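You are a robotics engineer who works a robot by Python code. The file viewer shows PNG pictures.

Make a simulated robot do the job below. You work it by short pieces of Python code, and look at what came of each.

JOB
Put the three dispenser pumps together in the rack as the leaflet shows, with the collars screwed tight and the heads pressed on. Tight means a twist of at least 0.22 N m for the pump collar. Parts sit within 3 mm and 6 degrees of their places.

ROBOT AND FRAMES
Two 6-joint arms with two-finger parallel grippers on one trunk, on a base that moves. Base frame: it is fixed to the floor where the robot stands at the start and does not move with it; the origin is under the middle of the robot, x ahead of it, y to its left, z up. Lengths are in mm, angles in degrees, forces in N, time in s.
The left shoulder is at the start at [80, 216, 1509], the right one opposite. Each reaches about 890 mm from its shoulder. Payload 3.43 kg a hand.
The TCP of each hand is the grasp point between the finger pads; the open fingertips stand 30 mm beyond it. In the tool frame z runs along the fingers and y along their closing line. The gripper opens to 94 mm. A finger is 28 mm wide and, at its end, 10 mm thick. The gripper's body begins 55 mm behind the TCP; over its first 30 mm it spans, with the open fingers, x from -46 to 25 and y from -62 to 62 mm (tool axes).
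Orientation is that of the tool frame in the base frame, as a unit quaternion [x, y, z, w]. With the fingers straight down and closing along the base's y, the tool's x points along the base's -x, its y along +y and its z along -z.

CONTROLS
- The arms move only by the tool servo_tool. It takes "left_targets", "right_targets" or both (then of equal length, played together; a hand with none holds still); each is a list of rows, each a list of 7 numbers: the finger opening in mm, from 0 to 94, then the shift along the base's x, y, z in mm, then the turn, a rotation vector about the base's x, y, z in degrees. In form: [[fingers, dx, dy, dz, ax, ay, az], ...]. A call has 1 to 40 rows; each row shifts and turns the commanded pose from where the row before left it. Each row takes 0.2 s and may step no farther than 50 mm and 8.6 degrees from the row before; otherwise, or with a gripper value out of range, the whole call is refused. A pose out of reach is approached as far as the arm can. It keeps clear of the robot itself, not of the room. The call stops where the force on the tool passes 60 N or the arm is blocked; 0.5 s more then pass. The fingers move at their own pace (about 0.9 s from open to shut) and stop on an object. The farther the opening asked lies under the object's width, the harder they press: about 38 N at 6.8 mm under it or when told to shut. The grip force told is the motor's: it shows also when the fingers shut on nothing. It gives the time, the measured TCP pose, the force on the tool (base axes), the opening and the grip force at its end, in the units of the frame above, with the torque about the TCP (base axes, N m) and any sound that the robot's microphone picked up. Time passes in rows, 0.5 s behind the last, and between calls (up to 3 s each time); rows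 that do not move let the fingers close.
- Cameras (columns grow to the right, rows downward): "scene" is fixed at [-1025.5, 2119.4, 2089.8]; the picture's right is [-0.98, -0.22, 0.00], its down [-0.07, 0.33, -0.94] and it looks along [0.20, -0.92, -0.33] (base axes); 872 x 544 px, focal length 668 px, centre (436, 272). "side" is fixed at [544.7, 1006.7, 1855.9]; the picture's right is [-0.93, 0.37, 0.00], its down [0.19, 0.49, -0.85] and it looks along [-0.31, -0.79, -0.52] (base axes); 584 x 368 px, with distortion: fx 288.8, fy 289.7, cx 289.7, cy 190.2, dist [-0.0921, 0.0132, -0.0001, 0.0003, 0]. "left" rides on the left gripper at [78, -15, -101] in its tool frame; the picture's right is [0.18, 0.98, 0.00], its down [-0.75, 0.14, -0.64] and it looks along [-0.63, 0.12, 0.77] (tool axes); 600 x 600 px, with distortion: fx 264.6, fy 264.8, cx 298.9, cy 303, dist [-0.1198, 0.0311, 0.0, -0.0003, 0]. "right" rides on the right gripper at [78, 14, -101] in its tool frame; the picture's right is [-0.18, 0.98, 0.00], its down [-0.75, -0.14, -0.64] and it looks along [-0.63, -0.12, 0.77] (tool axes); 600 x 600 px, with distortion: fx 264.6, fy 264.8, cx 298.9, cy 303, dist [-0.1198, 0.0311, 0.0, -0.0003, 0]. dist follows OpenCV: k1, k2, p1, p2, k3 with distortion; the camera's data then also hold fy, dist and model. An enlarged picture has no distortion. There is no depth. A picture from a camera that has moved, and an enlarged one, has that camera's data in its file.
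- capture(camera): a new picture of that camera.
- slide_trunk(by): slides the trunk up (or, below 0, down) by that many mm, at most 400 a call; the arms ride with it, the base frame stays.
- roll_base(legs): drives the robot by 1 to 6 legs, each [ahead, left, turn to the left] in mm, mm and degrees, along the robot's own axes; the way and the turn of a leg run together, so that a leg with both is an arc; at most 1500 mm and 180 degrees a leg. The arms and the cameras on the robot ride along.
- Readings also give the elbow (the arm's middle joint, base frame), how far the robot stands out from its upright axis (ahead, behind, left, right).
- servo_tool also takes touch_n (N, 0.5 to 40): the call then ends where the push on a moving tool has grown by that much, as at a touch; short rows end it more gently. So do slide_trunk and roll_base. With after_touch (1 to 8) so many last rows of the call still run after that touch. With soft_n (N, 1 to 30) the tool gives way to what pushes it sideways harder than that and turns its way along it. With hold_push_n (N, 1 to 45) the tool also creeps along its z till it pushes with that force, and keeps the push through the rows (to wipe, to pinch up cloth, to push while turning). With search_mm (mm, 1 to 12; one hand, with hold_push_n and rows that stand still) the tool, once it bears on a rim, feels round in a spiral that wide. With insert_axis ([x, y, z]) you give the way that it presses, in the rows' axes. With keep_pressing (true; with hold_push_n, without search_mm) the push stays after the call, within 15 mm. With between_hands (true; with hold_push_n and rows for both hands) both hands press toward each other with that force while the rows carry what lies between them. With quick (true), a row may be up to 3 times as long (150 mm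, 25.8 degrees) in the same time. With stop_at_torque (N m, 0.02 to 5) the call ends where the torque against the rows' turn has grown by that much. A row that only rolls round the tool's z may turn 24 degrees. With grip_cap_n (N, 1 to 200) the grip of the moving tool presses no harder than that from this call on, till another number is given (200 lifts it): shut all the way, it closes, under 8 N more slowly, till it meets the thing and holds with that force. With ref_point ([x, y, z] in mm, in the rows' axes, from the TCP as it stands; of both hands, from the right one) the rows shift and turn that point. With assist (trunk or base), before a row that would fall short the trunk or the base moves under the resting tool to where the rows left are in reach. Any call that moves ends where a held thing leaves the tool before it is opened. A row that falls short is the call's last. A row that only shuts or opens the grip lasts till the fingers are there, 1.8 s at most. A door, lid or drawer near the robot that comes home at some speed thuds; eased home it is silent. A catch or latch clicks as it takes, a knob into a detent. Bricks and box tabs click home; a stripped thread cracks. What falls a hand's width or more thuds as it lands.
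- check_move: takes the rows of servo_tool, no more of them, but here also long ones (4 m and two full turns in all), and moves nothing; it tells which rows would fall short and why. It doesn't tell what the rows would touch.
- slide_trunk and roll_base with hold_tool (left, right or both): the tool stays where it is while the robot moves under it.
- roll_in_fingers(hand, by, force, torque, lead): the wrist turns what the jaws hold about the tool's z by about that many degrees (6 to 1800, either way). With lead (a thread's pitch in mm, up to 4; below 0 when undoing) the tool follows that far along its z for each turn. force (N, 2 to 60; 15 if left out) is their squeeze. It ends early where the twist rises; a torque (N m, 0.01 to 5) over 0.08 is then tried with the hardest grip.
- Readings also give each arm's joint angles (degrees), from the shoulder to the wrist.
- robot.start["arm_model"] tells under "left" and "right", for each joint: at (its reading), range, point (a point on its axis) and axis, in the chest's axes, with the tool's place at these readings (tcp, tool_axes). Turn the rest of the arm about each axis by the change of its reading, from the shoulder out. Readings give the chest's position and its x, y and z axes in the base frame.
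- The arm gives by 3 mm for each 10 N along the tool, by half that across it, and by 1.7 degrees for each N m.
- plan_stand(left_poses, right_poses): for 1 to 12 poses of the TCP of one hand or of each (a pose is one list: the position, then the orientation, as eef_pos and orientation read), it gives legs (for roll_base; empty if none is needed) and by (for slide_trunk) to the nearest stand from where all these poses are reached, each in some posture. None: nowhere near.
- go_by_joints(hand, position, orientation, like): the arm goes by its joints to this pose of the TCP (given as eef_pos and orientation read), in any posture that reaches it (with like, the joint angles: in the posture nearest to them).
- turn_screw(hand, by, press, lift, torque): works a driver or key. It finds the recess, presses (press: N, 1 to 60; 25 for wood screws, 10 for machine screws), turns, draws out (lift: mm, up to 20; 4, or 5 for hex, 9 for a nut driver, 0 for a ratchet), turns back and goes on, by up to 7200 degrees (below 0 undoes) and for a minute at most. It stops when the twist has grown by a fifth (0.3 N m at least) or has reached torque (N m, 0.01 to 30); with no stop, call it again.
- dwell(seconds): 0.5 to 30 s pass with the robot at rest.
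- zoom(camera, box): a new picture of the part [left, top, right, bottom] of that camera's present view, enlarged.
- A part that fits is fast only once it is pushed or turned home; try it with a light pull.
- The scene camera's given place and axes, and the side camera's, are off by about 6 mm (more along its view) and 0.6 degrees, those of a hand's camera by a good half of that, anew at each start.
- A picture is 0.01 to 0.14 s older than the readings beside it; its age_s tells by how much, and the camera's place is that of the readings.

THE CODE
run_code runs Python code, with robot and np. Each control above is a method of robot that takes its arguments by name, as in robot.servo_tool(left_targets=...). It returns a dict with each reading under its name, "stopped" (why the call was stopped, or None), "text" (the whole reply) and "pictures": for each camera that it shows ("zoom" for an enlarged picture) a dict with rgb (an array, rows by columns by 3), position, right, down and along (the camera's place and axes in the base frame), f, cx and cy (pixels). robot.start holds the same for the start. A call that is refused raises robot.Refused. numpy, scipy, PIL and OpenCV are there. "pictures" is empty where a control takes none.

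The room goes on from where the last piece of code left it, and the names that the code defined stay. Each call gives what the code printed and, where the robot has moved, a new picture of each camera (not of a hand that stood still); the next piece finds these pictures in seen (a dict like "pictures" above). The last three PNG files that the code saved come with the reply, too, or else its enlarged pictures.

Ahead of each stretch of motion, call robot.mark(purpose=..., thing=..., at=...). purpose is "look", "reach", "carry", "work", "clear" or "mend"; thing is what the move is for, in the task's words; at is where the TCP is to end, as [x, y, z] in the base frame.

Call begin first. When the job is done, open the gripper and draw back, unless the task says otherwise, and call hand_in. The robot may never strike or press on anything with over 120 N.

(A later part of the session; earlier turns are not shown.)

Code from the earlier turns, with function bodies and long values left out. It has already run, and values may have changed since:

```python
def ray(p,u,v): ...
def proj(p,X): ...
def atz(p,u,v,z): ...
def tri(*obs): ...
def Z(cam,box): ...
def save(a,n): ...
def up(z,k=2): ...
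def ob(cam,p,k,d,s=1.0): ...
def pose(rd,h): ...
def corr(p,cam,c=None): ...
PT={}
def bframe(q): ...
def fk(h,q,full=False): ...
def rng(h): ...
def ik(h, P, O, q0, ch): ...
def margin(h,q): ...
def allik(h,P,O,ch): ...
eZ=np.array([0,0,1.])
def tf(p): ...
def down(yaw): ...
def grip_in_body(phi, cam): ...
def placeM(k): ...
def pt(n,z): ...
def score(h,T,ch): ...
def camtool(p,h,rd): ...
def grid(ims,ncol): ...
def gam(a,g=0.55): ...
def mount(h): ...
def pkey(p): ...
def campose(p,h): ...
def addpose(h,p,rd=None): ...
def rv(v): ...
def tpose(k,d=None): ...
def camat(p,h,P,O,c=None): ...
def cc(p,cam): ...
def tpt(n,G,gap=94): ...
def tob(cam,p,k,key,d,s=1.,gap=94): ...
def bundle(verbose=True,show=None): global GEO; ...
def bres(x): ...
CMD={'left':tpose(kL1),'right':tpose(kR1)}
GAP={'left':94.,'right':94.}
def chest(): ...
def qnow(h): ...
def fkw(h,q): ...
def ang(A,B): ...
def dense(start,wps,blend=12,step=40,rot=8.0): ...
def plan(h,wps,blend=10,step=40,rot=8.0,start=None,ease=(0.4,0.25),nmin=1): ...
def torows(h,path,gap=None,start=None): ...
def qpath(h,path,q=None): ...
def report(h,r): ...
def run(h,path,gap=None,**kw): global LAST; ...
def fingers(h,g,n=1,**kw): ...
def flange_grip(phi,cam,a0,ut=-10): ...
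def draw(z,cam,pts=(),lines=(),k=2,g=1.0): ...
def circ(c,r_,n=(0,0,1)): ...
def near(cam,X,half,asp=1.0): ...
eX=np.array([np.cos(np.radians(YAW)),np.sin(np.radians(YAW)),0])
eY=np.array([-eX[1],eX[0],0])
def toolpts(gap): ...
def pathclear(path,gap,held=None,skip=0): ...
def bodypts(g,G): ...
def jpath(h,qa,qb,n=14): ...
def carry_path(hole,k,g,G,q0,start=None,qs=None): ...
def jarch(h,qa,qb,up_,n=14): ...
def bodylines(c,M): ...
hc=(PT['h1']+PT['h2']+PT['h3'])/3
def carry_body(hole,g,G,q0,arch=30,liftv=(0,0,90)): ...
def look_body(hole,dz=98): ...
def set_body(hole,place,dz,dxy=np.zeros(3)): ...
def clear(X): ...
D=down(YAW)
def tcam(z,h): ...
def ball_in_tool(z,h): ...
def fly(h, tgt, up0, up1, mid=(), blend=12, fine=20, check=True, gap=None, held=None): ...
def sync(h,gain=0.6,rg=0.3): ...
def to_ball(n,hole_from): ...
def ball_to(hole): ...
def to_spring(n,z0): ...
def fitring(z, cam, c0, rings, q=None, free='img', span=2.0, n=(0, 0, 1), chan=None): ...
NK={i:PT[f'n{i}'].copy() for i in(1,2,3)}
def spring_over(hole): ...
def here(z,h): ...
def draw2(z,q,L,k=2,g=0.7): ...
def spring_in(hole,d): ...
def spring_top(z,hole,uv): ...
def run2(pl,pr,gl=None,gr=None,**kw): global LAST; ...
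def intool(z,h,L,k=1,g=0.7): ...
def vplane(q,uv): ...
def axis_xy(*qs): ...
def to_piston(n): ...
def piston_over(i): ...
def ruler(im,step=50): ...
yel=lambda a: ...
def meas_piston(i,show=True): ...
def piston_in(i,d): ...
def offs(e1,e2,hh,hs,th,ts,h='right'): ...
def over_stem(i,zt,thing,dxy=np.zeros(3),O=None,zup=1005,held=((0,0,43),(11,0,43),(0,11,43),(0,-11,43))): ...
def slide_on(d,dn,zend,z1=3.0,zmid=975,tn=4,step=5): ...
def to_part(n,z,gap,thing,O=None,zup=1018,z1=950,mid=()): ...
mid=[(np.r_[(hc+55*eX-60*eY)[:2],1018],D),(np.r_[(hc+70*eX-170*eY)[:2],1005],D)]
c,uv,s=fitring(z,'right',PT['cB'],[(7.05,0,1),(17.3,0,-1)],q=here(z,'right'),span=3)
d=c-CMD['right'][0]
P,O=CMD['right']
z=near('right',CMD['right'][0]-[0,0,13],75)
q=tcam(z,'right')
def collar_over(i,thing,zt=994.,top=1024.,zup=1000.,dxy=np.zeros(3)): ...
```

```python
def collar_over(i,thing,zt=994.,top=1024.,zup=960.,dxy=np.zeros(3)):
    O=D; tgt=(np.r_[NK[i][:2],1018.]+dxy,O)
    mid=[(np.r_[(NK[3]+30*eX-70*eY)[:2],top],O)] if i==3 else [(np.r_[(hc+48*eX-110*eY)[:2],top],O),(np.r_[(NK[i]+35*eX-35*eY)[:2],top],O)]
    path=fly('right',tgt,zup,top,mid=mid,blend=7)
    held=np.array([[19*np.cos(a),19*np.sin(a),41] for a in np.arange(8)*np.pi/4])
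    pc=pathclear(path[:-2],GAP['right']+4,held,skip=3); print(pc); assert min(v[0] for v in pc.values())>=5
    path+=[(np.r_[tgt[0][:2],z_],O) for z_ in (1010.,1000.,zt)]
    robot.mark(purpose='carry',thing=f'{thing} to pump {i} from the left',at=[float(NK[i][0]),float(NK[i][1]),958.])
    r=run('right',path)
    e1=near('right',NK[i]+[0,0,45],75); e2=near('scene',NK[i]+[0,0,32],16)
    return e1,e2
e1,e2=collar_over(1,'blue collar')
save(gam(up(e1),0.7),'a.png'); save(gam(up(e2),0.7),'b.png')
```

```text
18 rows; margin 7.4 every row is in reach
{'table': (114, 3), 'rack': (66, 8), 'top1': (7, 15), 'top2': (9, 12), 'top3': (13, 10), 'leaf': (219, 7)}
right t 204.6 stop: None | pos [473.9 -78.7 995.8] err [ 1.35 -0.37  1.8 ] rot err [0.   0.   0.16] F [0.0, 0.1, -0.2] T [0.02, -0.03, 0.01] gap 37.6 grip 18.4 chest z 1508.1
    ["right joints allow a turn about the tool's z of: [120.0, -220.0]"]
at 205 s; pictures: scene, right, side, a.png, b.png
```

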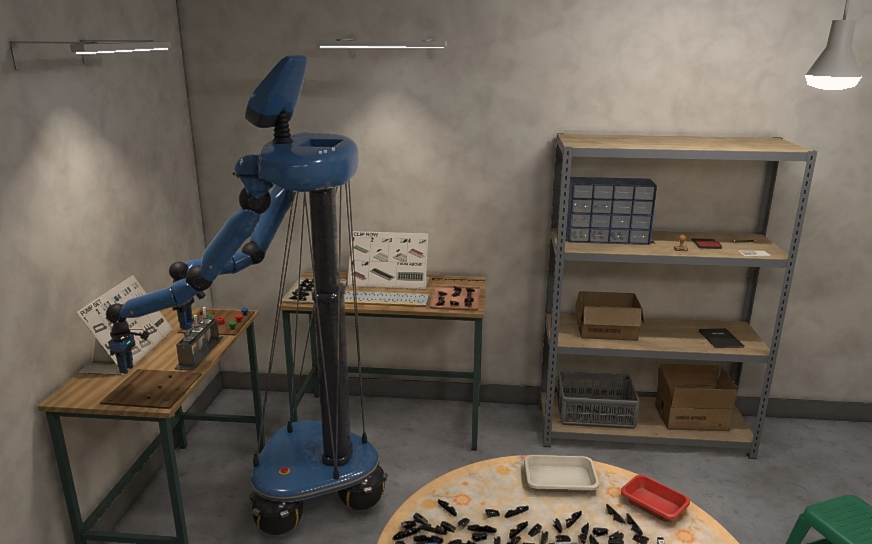

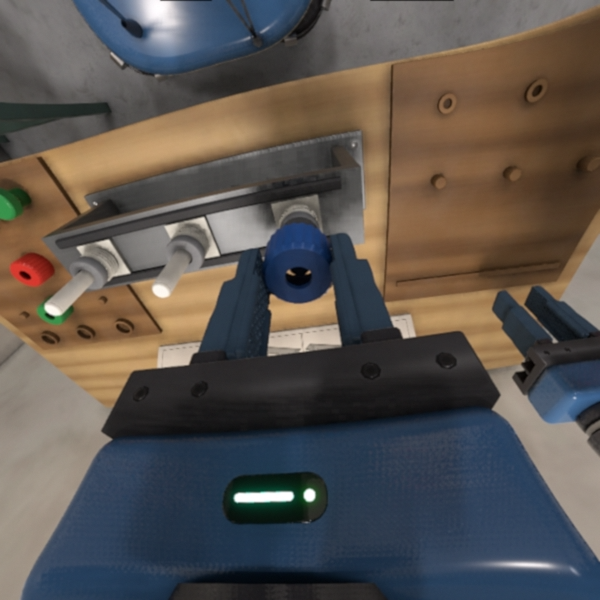

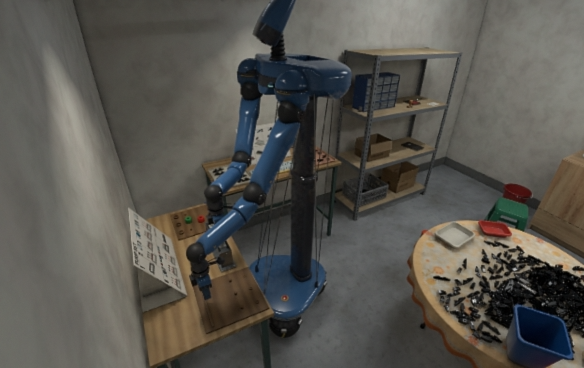

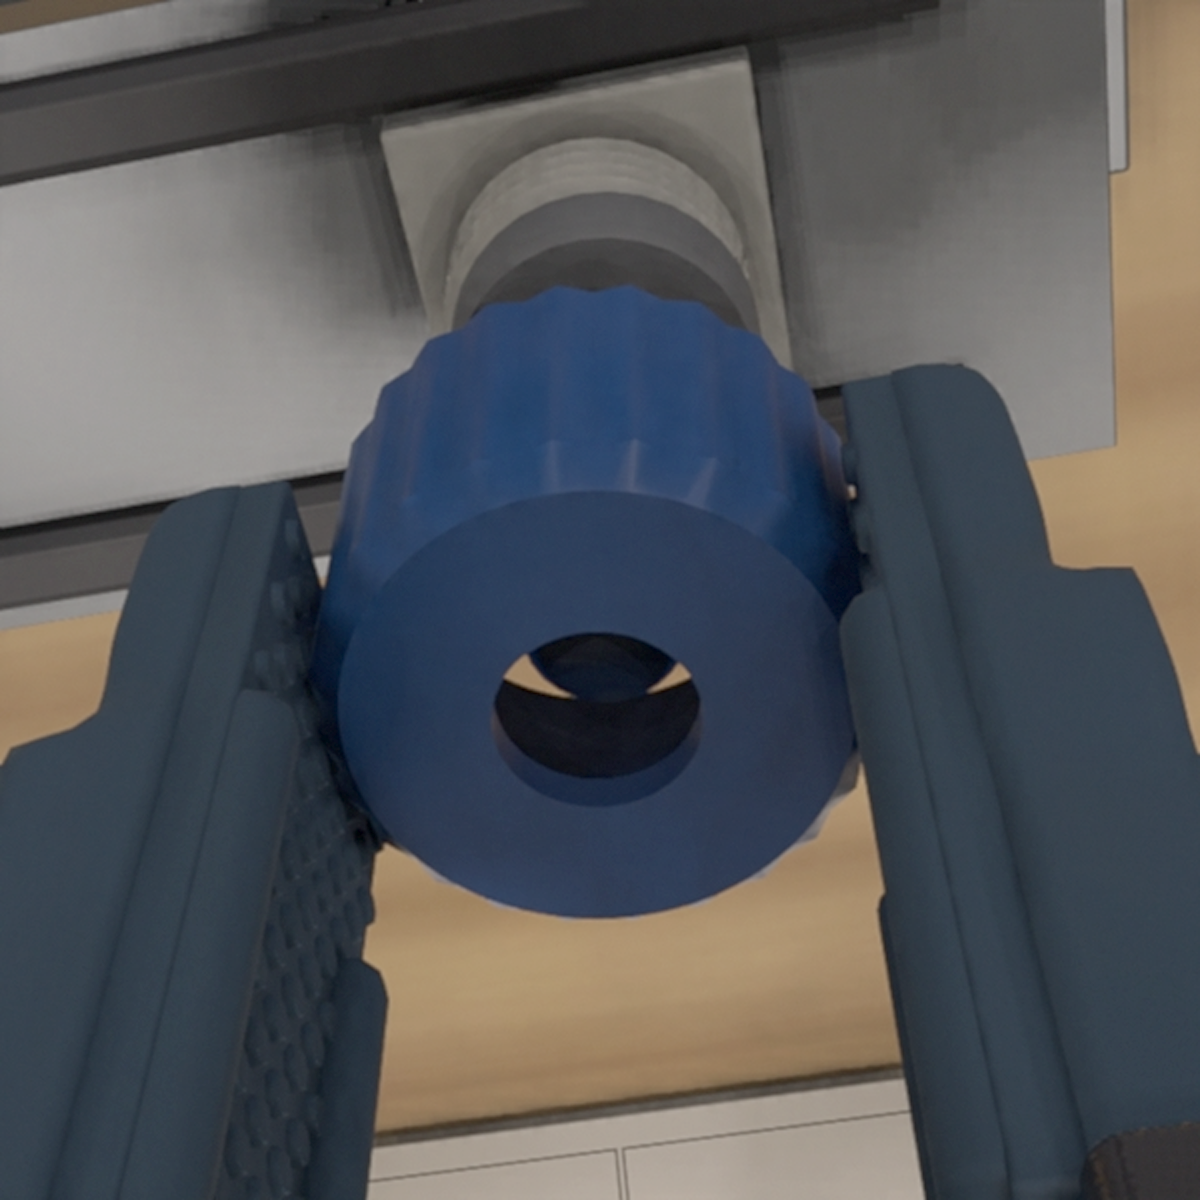

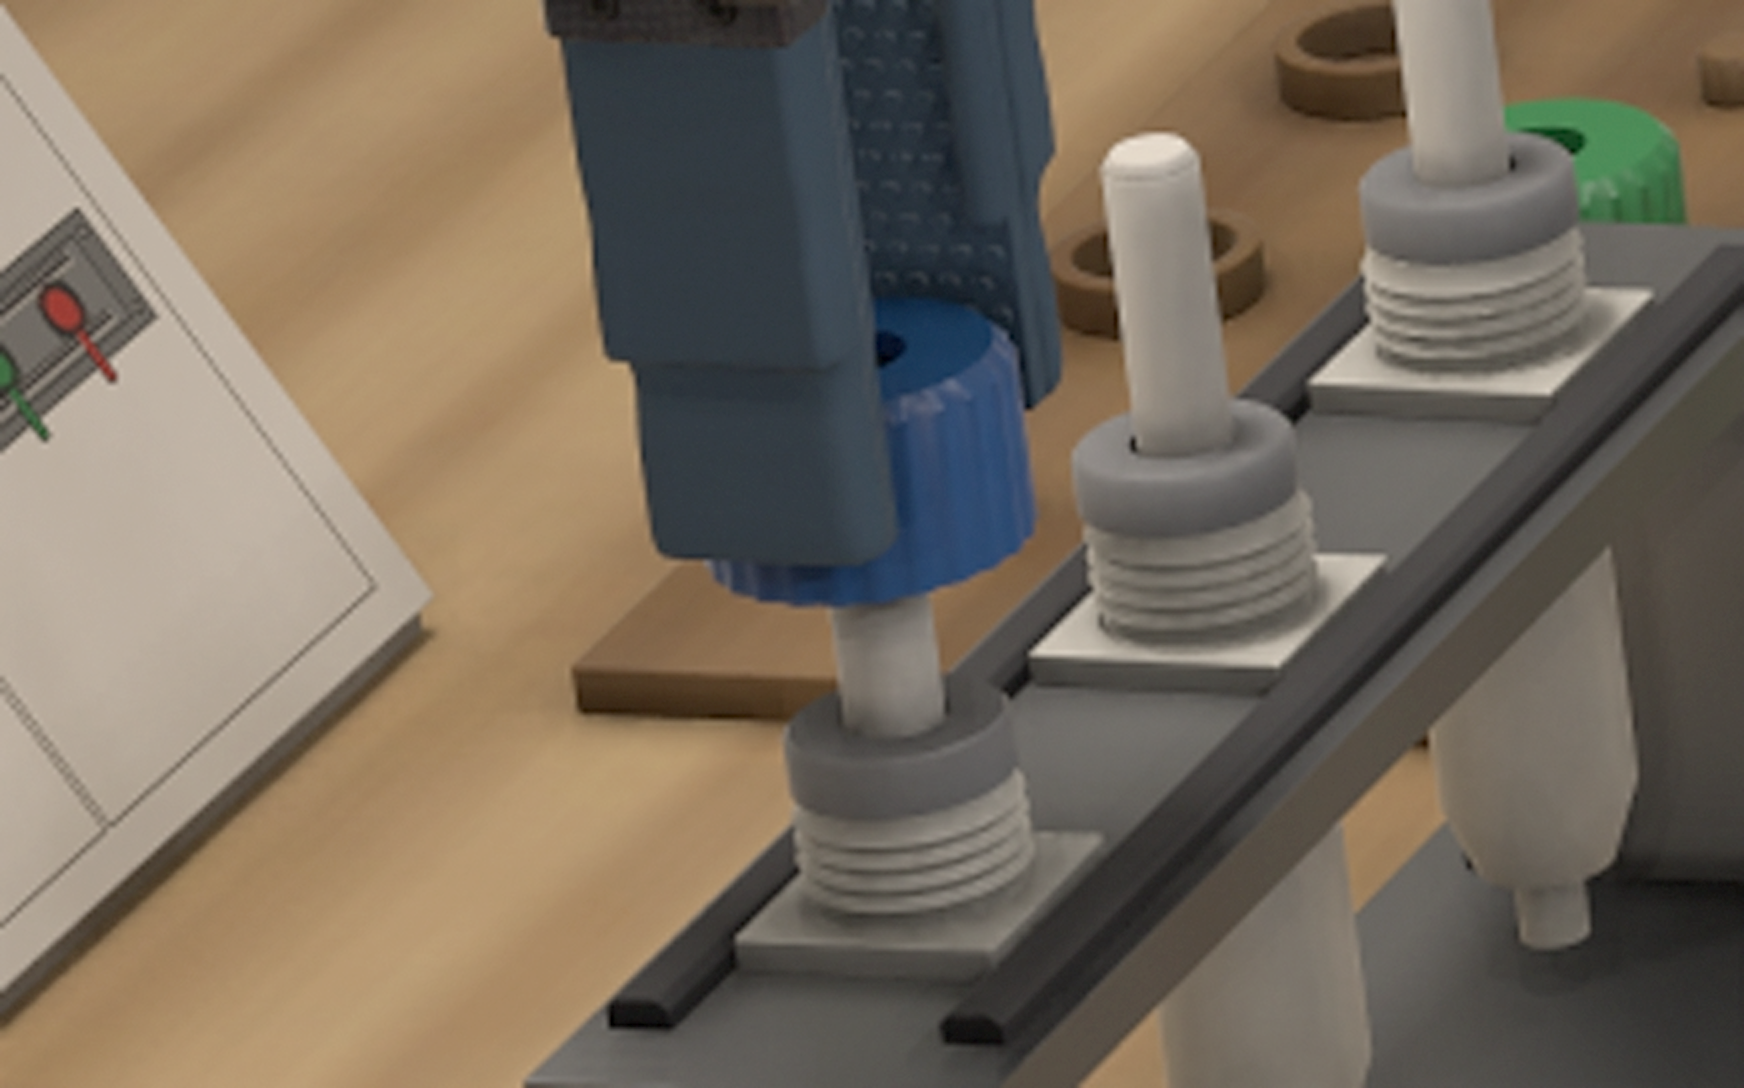

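```python
d=offs(e1,e2,(597,718),(873.5,540),(603,645),(886,620))
dn=offs(e1,e2,(597,718),(873.5,540),(600,310),(914,850))
db=offs(e1,e2,(597,718),(873.5,540),(600,330),(901,760))
# thread pitch
zt=near('scene',NK[2]+[0,0,-8],5); qs=cc(zt,'scene')
L=[circ(NK[2]-[0,0,k],14.5) for k in (4,7,10,13)]
save(draw2(zt,qs,L),'a.png')
```

```text
[472.54 -78.51] [471.97 -78.04] [-0.56  0.47]
[472.54 -78.51] [472.45 -78.11] [-0.09  0.4 ]
[472.54 -78.51] [472.59 -78.13] [0.05 0.38]
at 205 s; pictures: a.png
```

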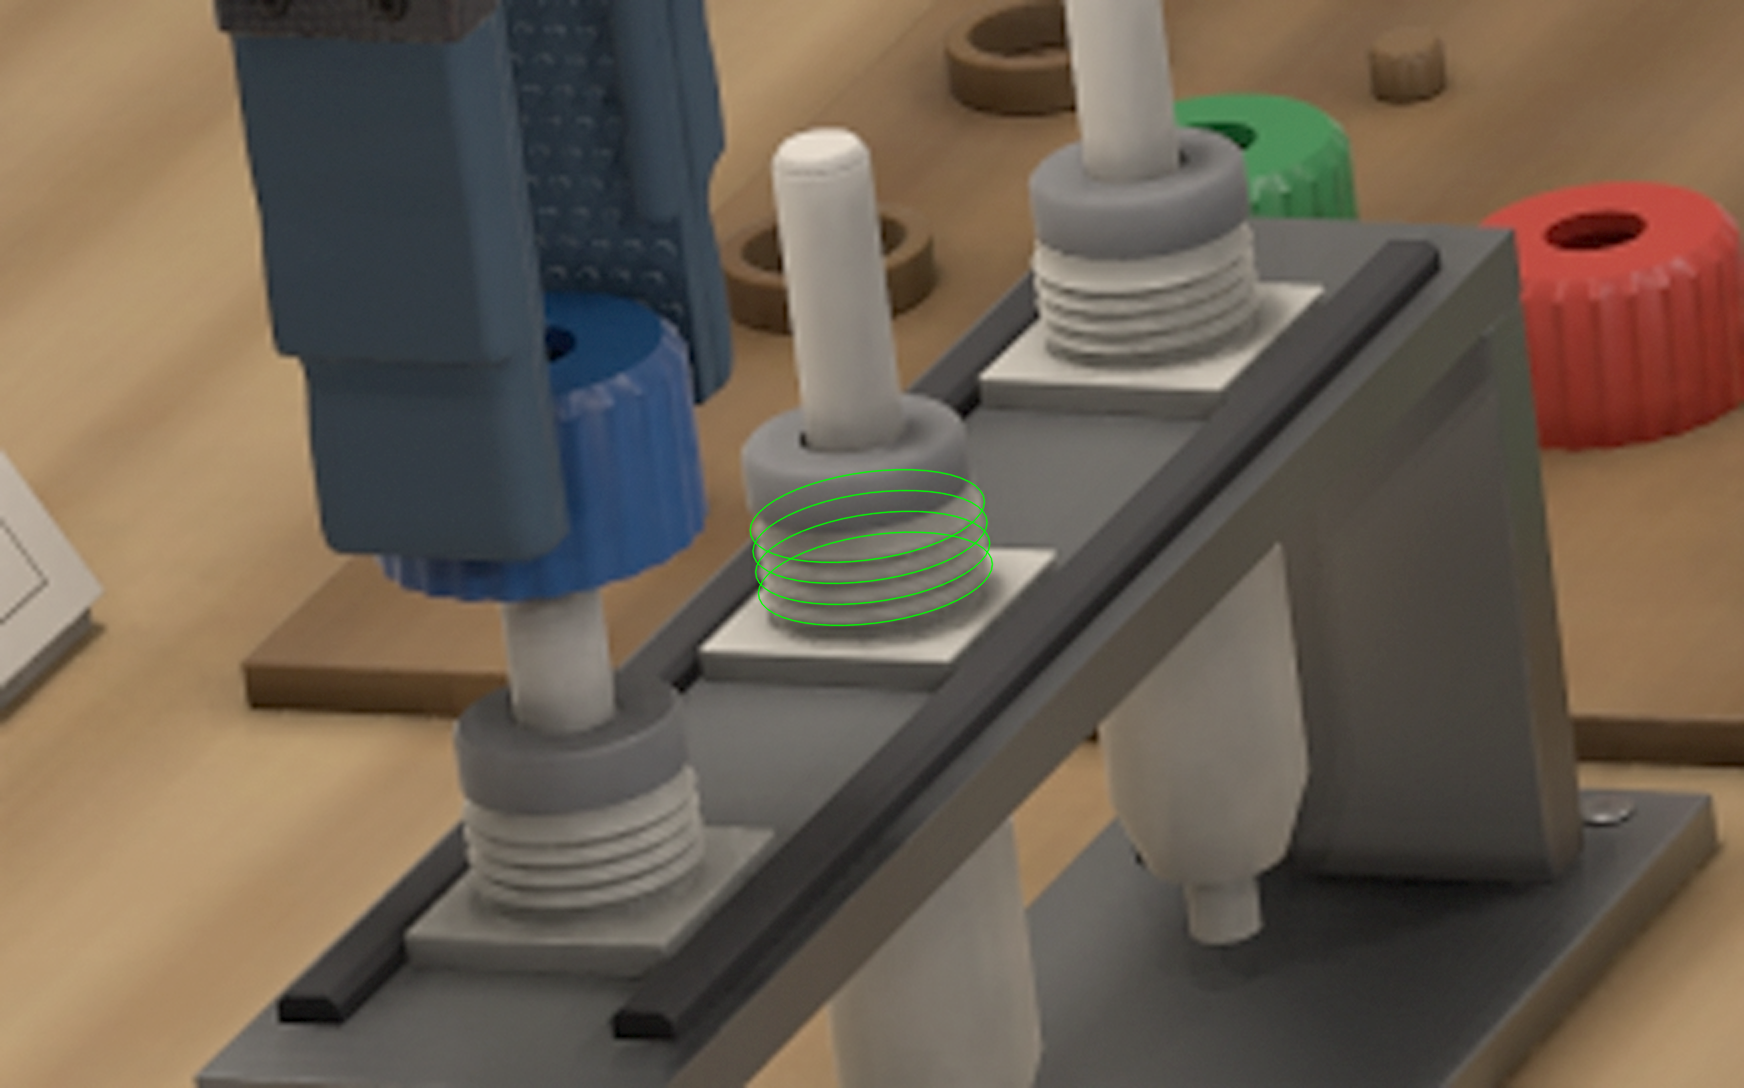

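```python
from scipy.ndimage import map_coordinates
g=zt['rgb'].astype(float).mean(2)
for i in (1,2,3):
    v=qs['position']-NK[i]; v[2]=0; v/=np.linalg.norm(v); zs=np.arange(3,14.5,0.05); out=[]
    for a in (-20,0,20):
        X=NK[i]+14*(rv(np.array([0,0,a]))@v)-np.outer(zs,eZ); uv=proj(qs,X)-0.5; p=map_coordinates(g,[uv[:,1],uv[:,0]],order=3)
        p=p-np.polyval(np.polyfit(zs,p,2),zs); ps=np.arange(2,4,.01); out.append(ps[np.argmax([abs((p*np.hanning(len(p))*np.exp(2j*np.pi*zs/q_)).sum()) for q_ in ps])])
    print(i,np.round(out,2))
r=slide_on(d,dn,948,z1=3,zmid=968,tn=4,step=5)
CMD['right']=(CMD['right'][0],D)
e1=near('right',NK[1]+[0,0,25],75); e2=near('scene',NK[1]+[0,0,20],16)
save(gam(up(e1),0.7),'a.png'); save(gam(up(e2),0.7),'b.png')
```

```text
1 [3.02 3.01 3.02]
2 [3.06 2.93 3.01]
3 [3.11 2.99 2.92]
right t 207.2 stop: stopped in row 11 (right hand): the force on the tool changed by as much as was asked; the commanded pose now lies on the row's line, as far along as the tool got | pos [472.  -78.9 957.6] err [-0.46 -0.98  9.6 ] rot err [0.   0.   0.16] F [0.6, -1.3, 0.4] T [-0.02, -0.01, -0.04] gap 37.6 grip 18.1 chest z 1508.1
    ["right joints allow a turn about the tool's z of: [120.0, -220.0]", "stopped in row 11 (right hand): the force on the tool changed by as much as was asked; the commanded pose now lies on the row's line, as far along as the tool got"]
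at 207 s; pictures: scene, right, side, a.png, b.png
```

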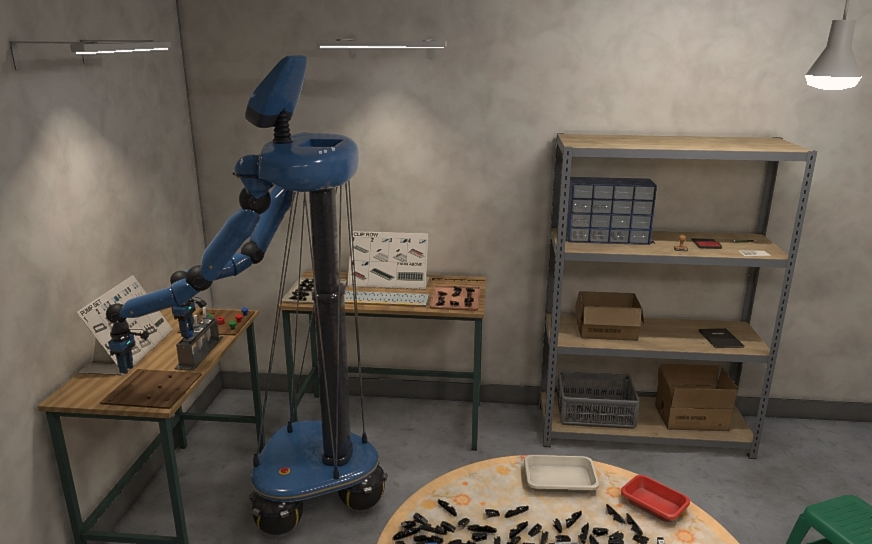

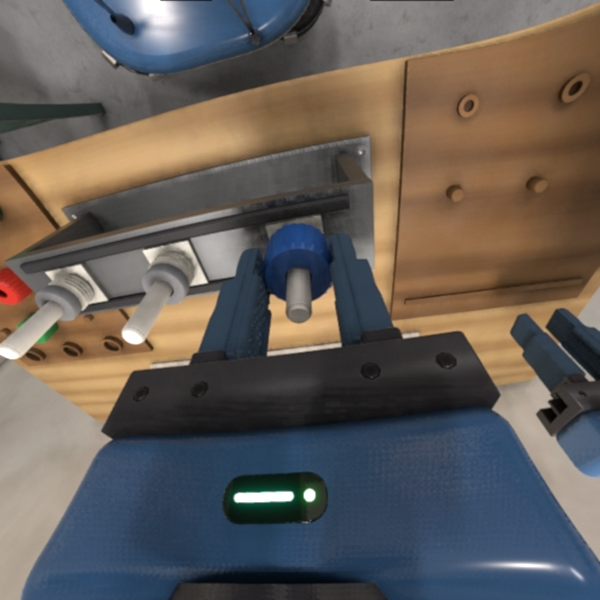

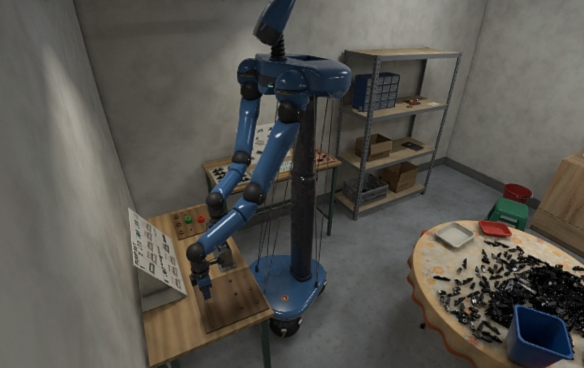

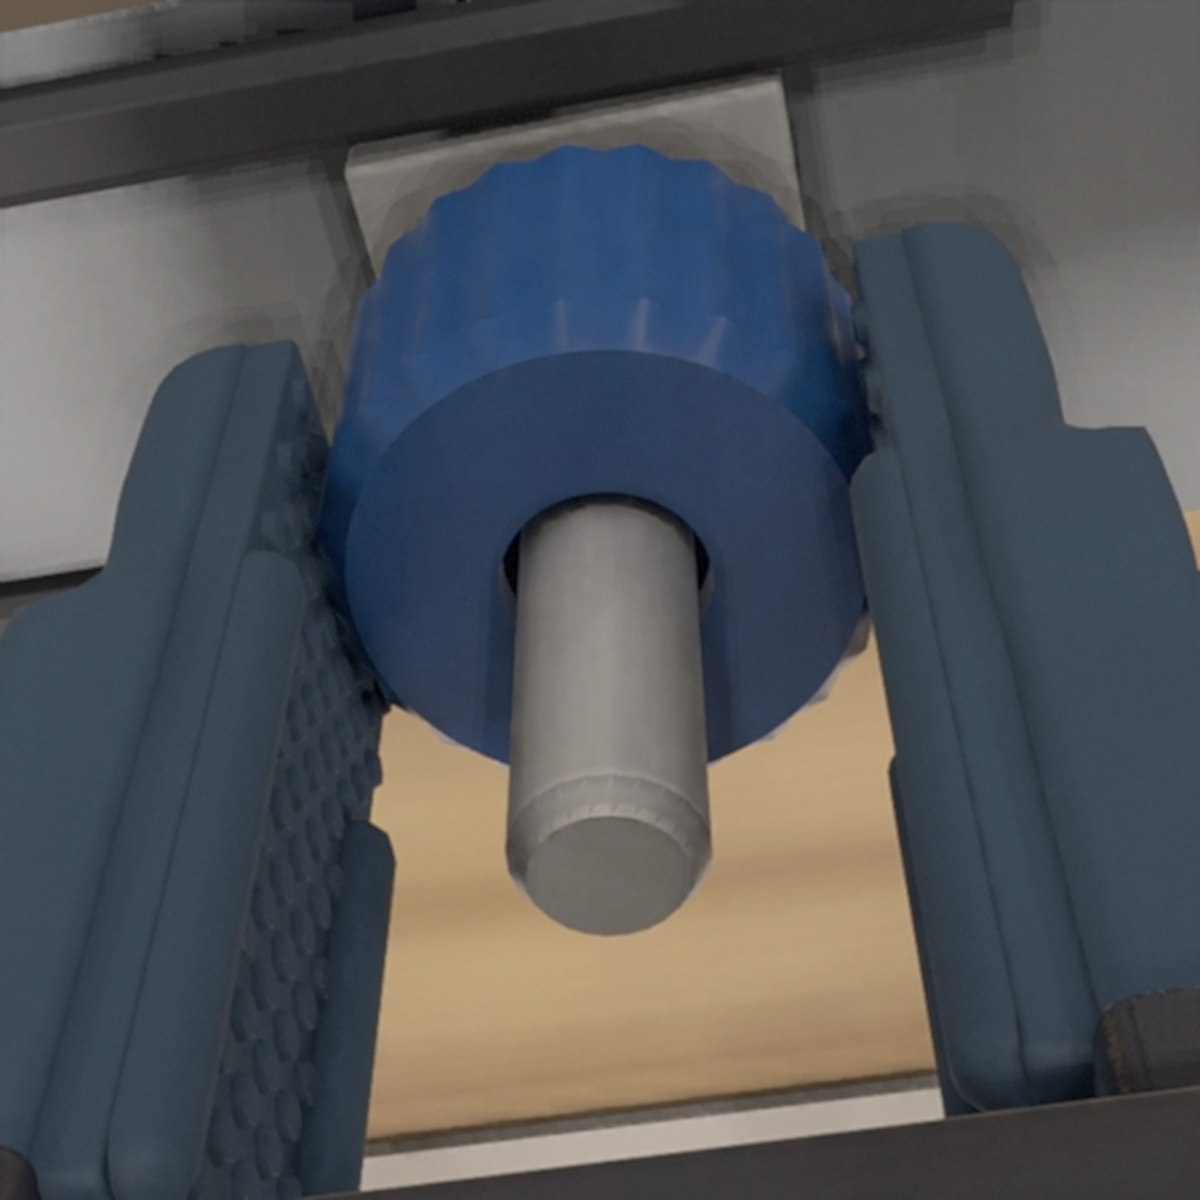

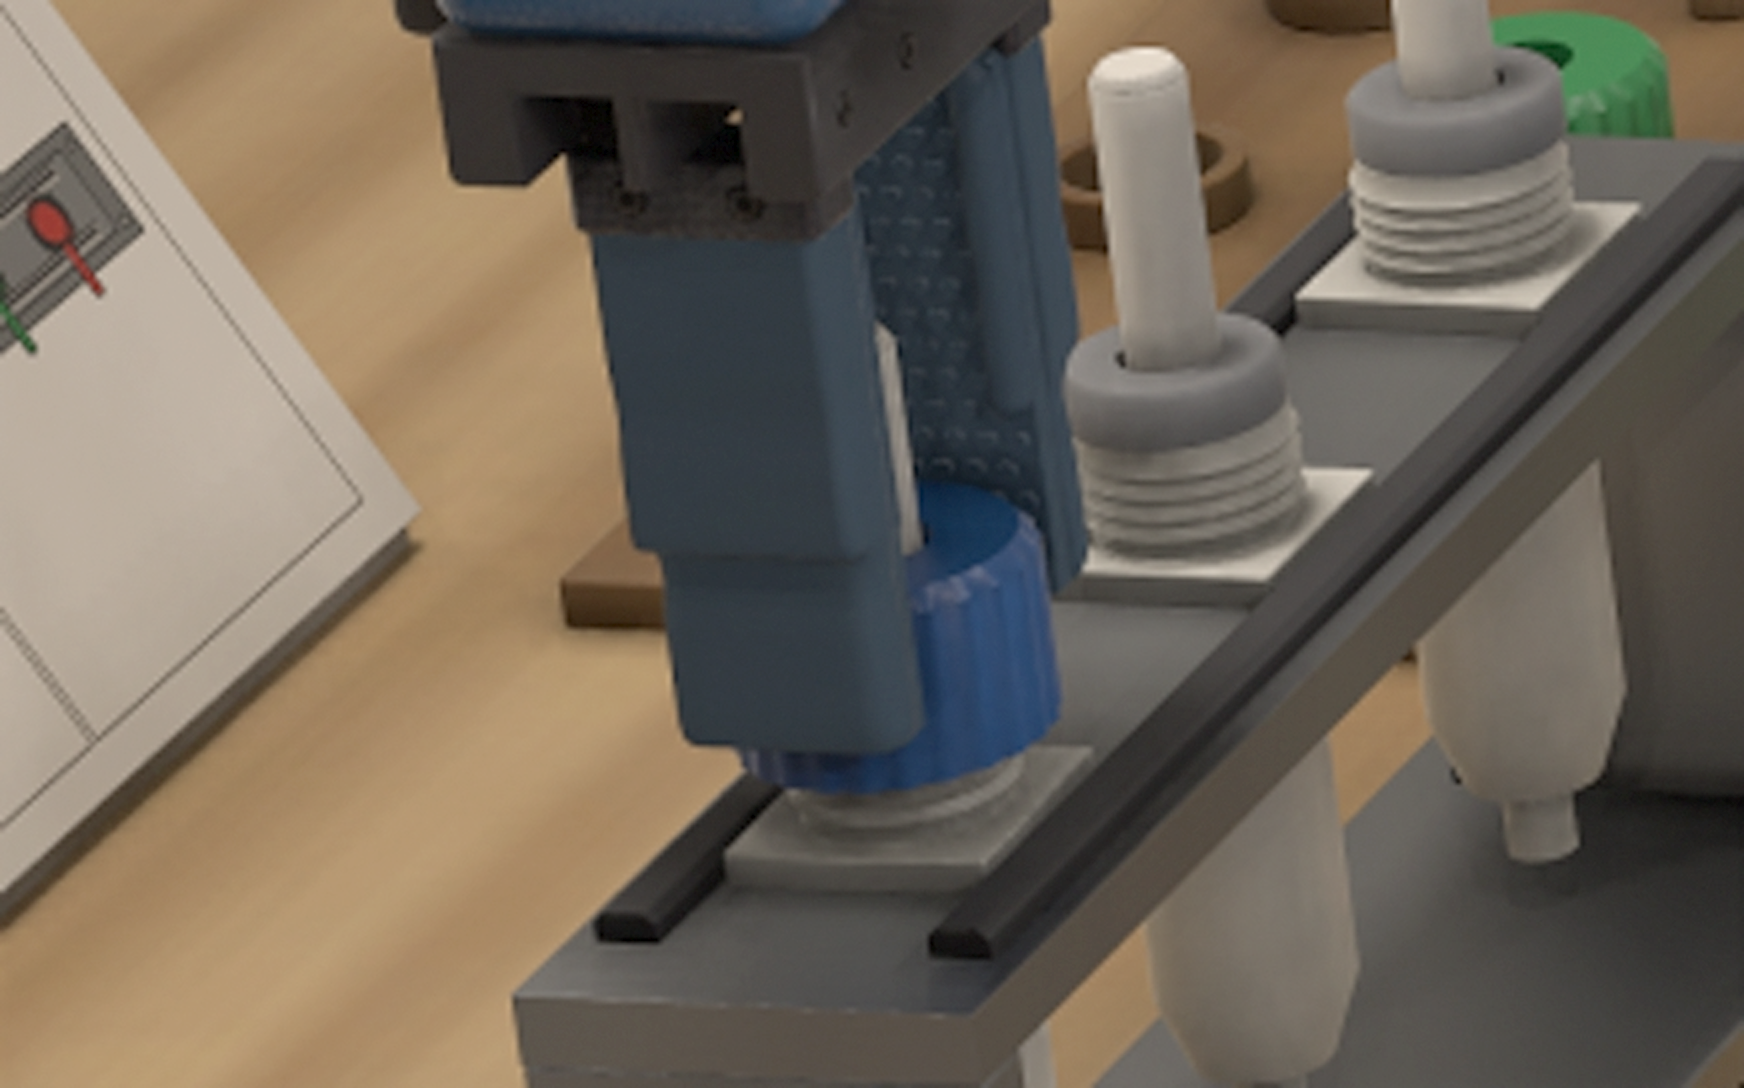

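```python
robot.mark(purpose='work',thing='screw the blue collar tight',at=[472.5,-78.3,948.])
r=robot.roll_in_fingers(hand='right',by=400,force=15,lead=3); LAST=r
print(r['text'])
e2=near('scene',NK[1]+[0,0,20],16); e1=near('right',NK[1]+[0,0,20],75)
save(gam(up(e1),0.7),'a.png'); save(gam(up(e2),0.7),'b.png')
```

```text
time_s: 234.8
left_eef_pos: [586.5, 164.6, 905.1]
left_orientation: [-0.06, 0.998, -0.001, 0.0]
left_ft_force: [0.2, 1.0, 0.5]
left_mean force: [0.0, 0.01, 0.06]
left_torque: [-0.01, -0.02, 0.01]
left_finger_gap: 29.6
left_grip_force: 0.1
left_joint angles: [20.0, 32.1, 0.0, 44.3, 0.1, -76.4, -20.2]
left_elbow: [316.4, 26.0, 1221.5]
right_eef_pos: [471.6, -80.0, 954.7]
right_orientation: [0.288, 0.958, -0.003, 0.001]
right_ft_force: [-0.3, -0.5, -0.4]
right_mean force: [-0.1, -0.05, -0.11]
right_torque: [0.0, 0.0, -0.05]
right_finger_gap: 57.9
right_grip_force: 0.0
right_joint angles: [-47.6, 28.1, 0.0, 60.0, -0.2, -88.3, 88.2]
right_elbow: [288.0, -335.7, 1206.1]
trunk travel left (down, up): [-840.0, 0.0]
robot x, y, heading: [67.6, -301.6, 7.4]
stands out: [622.0, 396.0, 444.0, 376.0]
chest position: [65.1, -298.0, 1508.1]
chest axes: [[0.9923, 0.1237, -0.0003], [-0.1237, 0.9923, -0.0002], [0.0003, 0.0002, 1.0]]
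fingers rolled: 400.0
strokes: 4
at 235 s; pictures: scene, right, side, a.png, b.png
```

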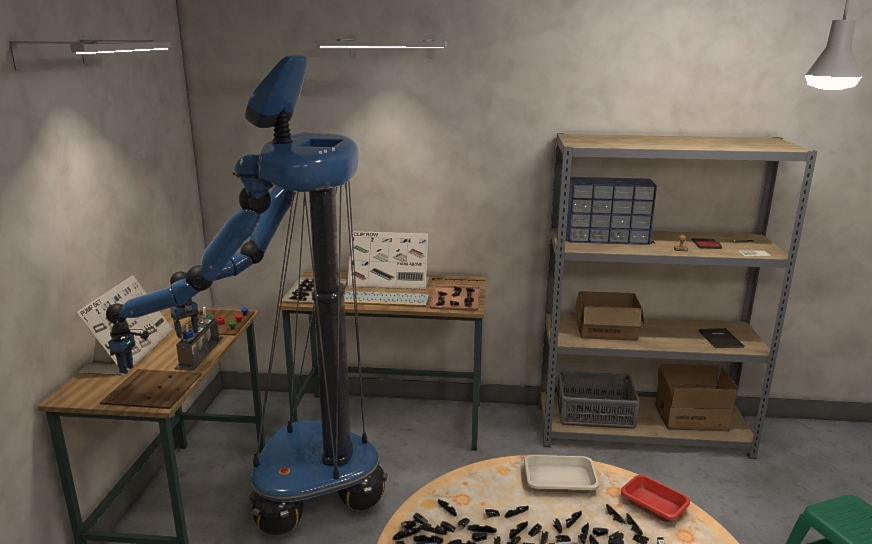

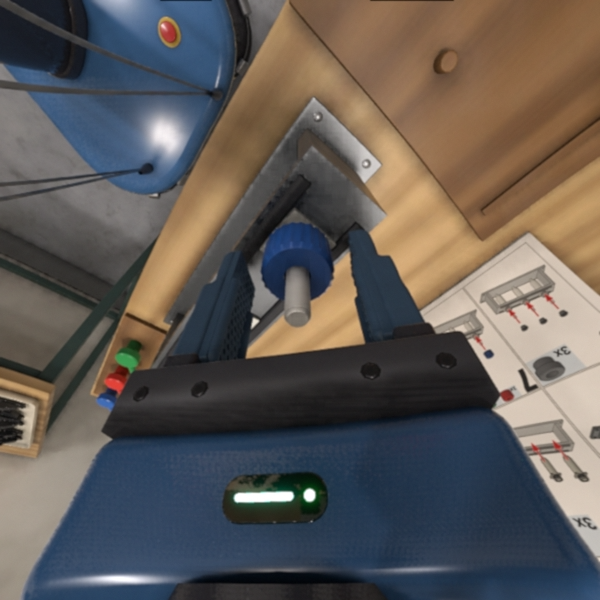

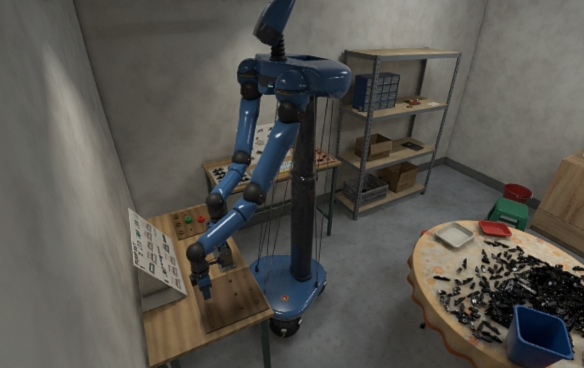

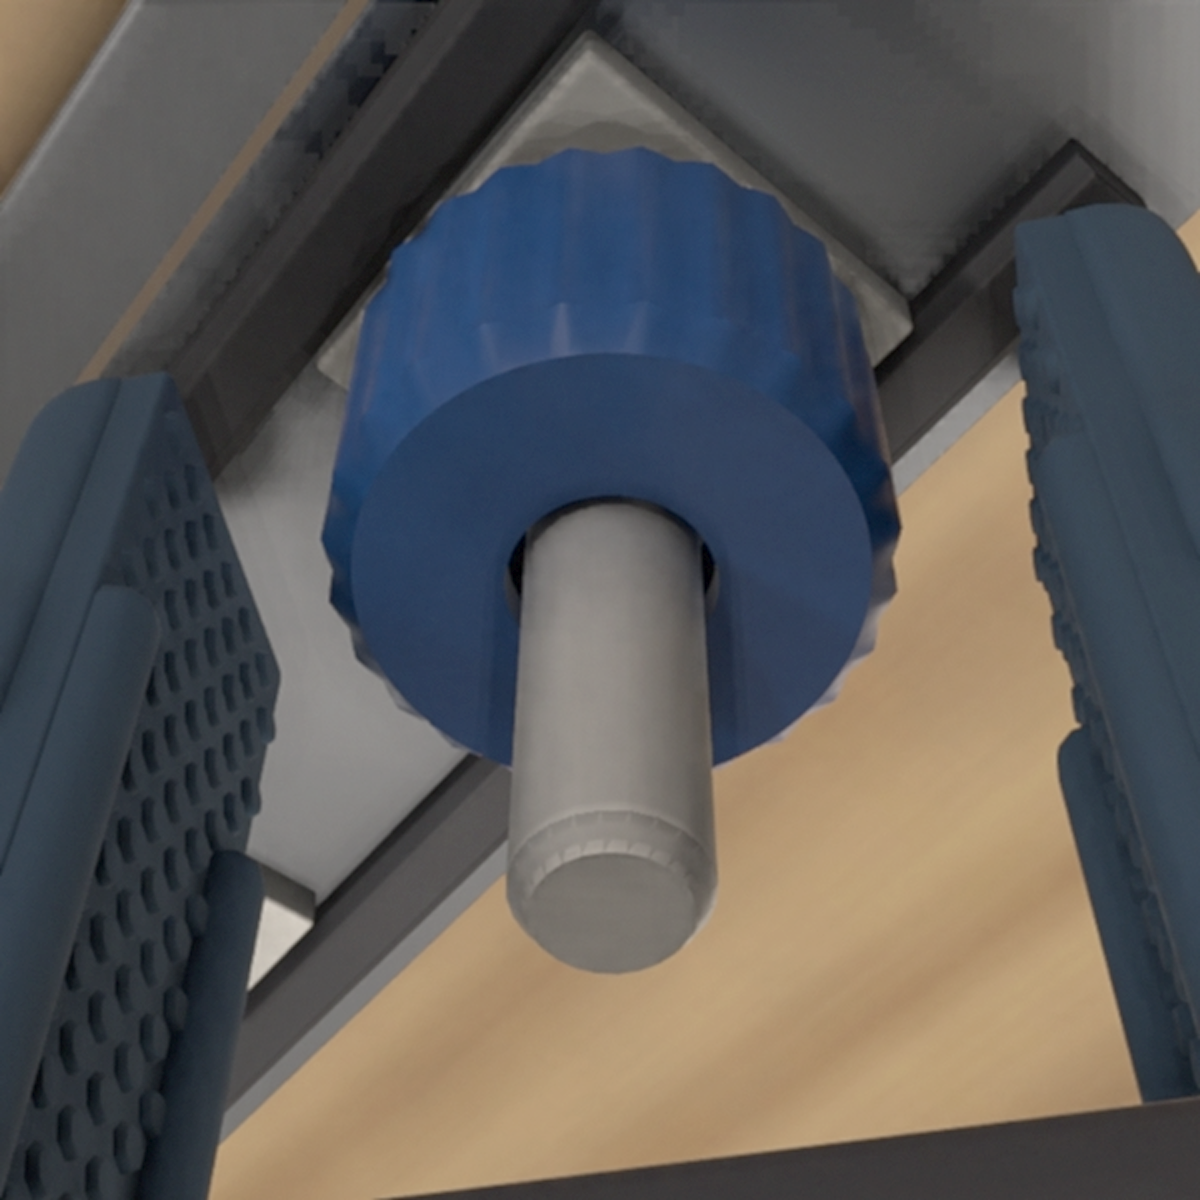

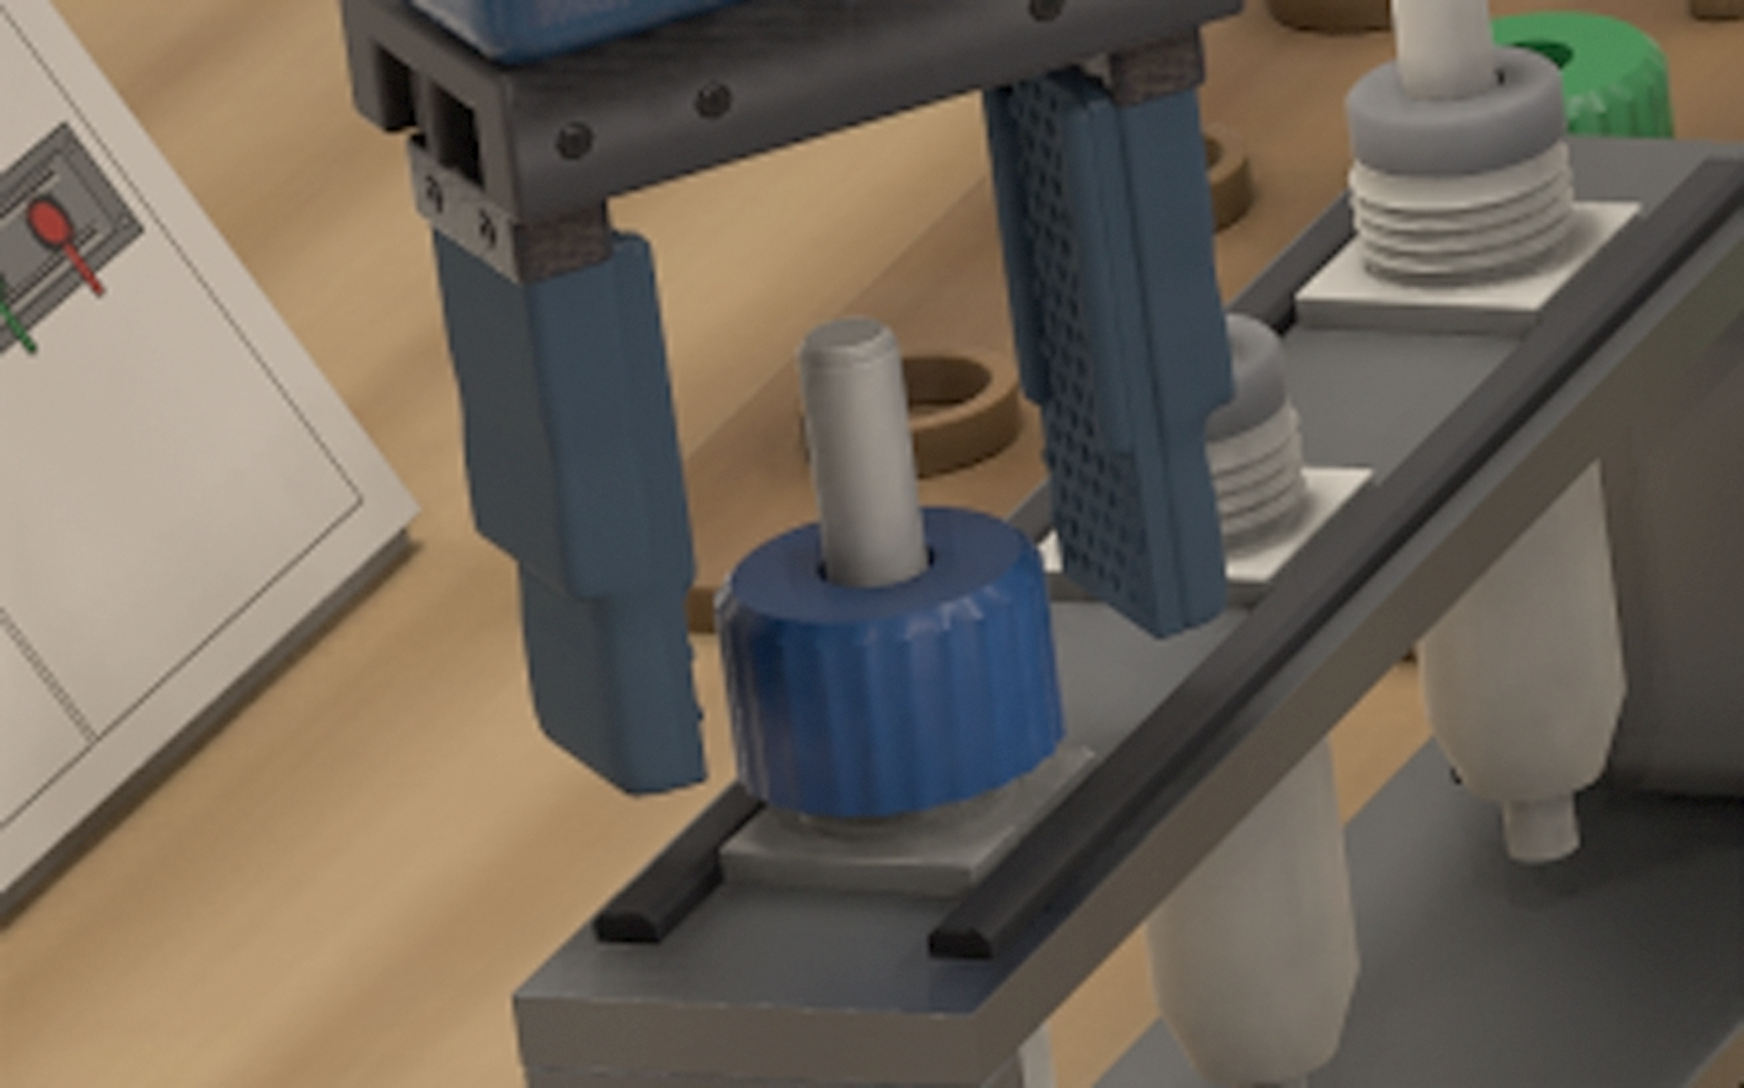

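```python
r=robot.roll_in_fingers(hand='right',by=1100,force=15,torque=0.3,lead=3); LAST=r
print('\n'.join(l for l in r['text'].split('\n') if not l.startswith('left')))
e2=near('scene',NK[1]+[0,0,20],16); e1=near('right',NK[1]+[0,0,20],75)
save(gam(up(e1),0.7),'a.png'); save(gam(up(e2),0.7),'b.png')
```

```text
time_s: 303.4
right_eef_pos: [472.5, -77.7, 947.5]
right_orientation: [0.811, -0.585, -0.002, -0.002]
right_ft_force: [-0.2, 1.0, 0.3]
right_mean force: [-0.07, -0.05, 0.32]
right_torque: [0.04, 0.0, 0.0]
right_finger_gap: 58.4
right_grip_force: 0.1
right_joint angles: [-47.5, 27.9, 0.0, 59.4, 0.1, -87.0, -53.8]
right_elbow: [290.3, -337.0, 1206.8]
trunk travel left (down, up): [-840.0, 0.0]
robot x, y, heading: [67.6, -301.6, 7.4]
stands out: [622.0, 396.0, 444.0, 376.0]
chest position: [65.1, -298.0, 1508.1]
chest axes: [[0.9923, 0.1237, -0.0003], [-0.1237, 0.9923, -0.0002], [0.0003, 0.0002, 1.0]]
fingers rolled: 815.0
strokes: 7
stopped: the twist at the wrist rose to the torque asked for
at 303 s; pictures: scene, right, side, a.png, b.png
```

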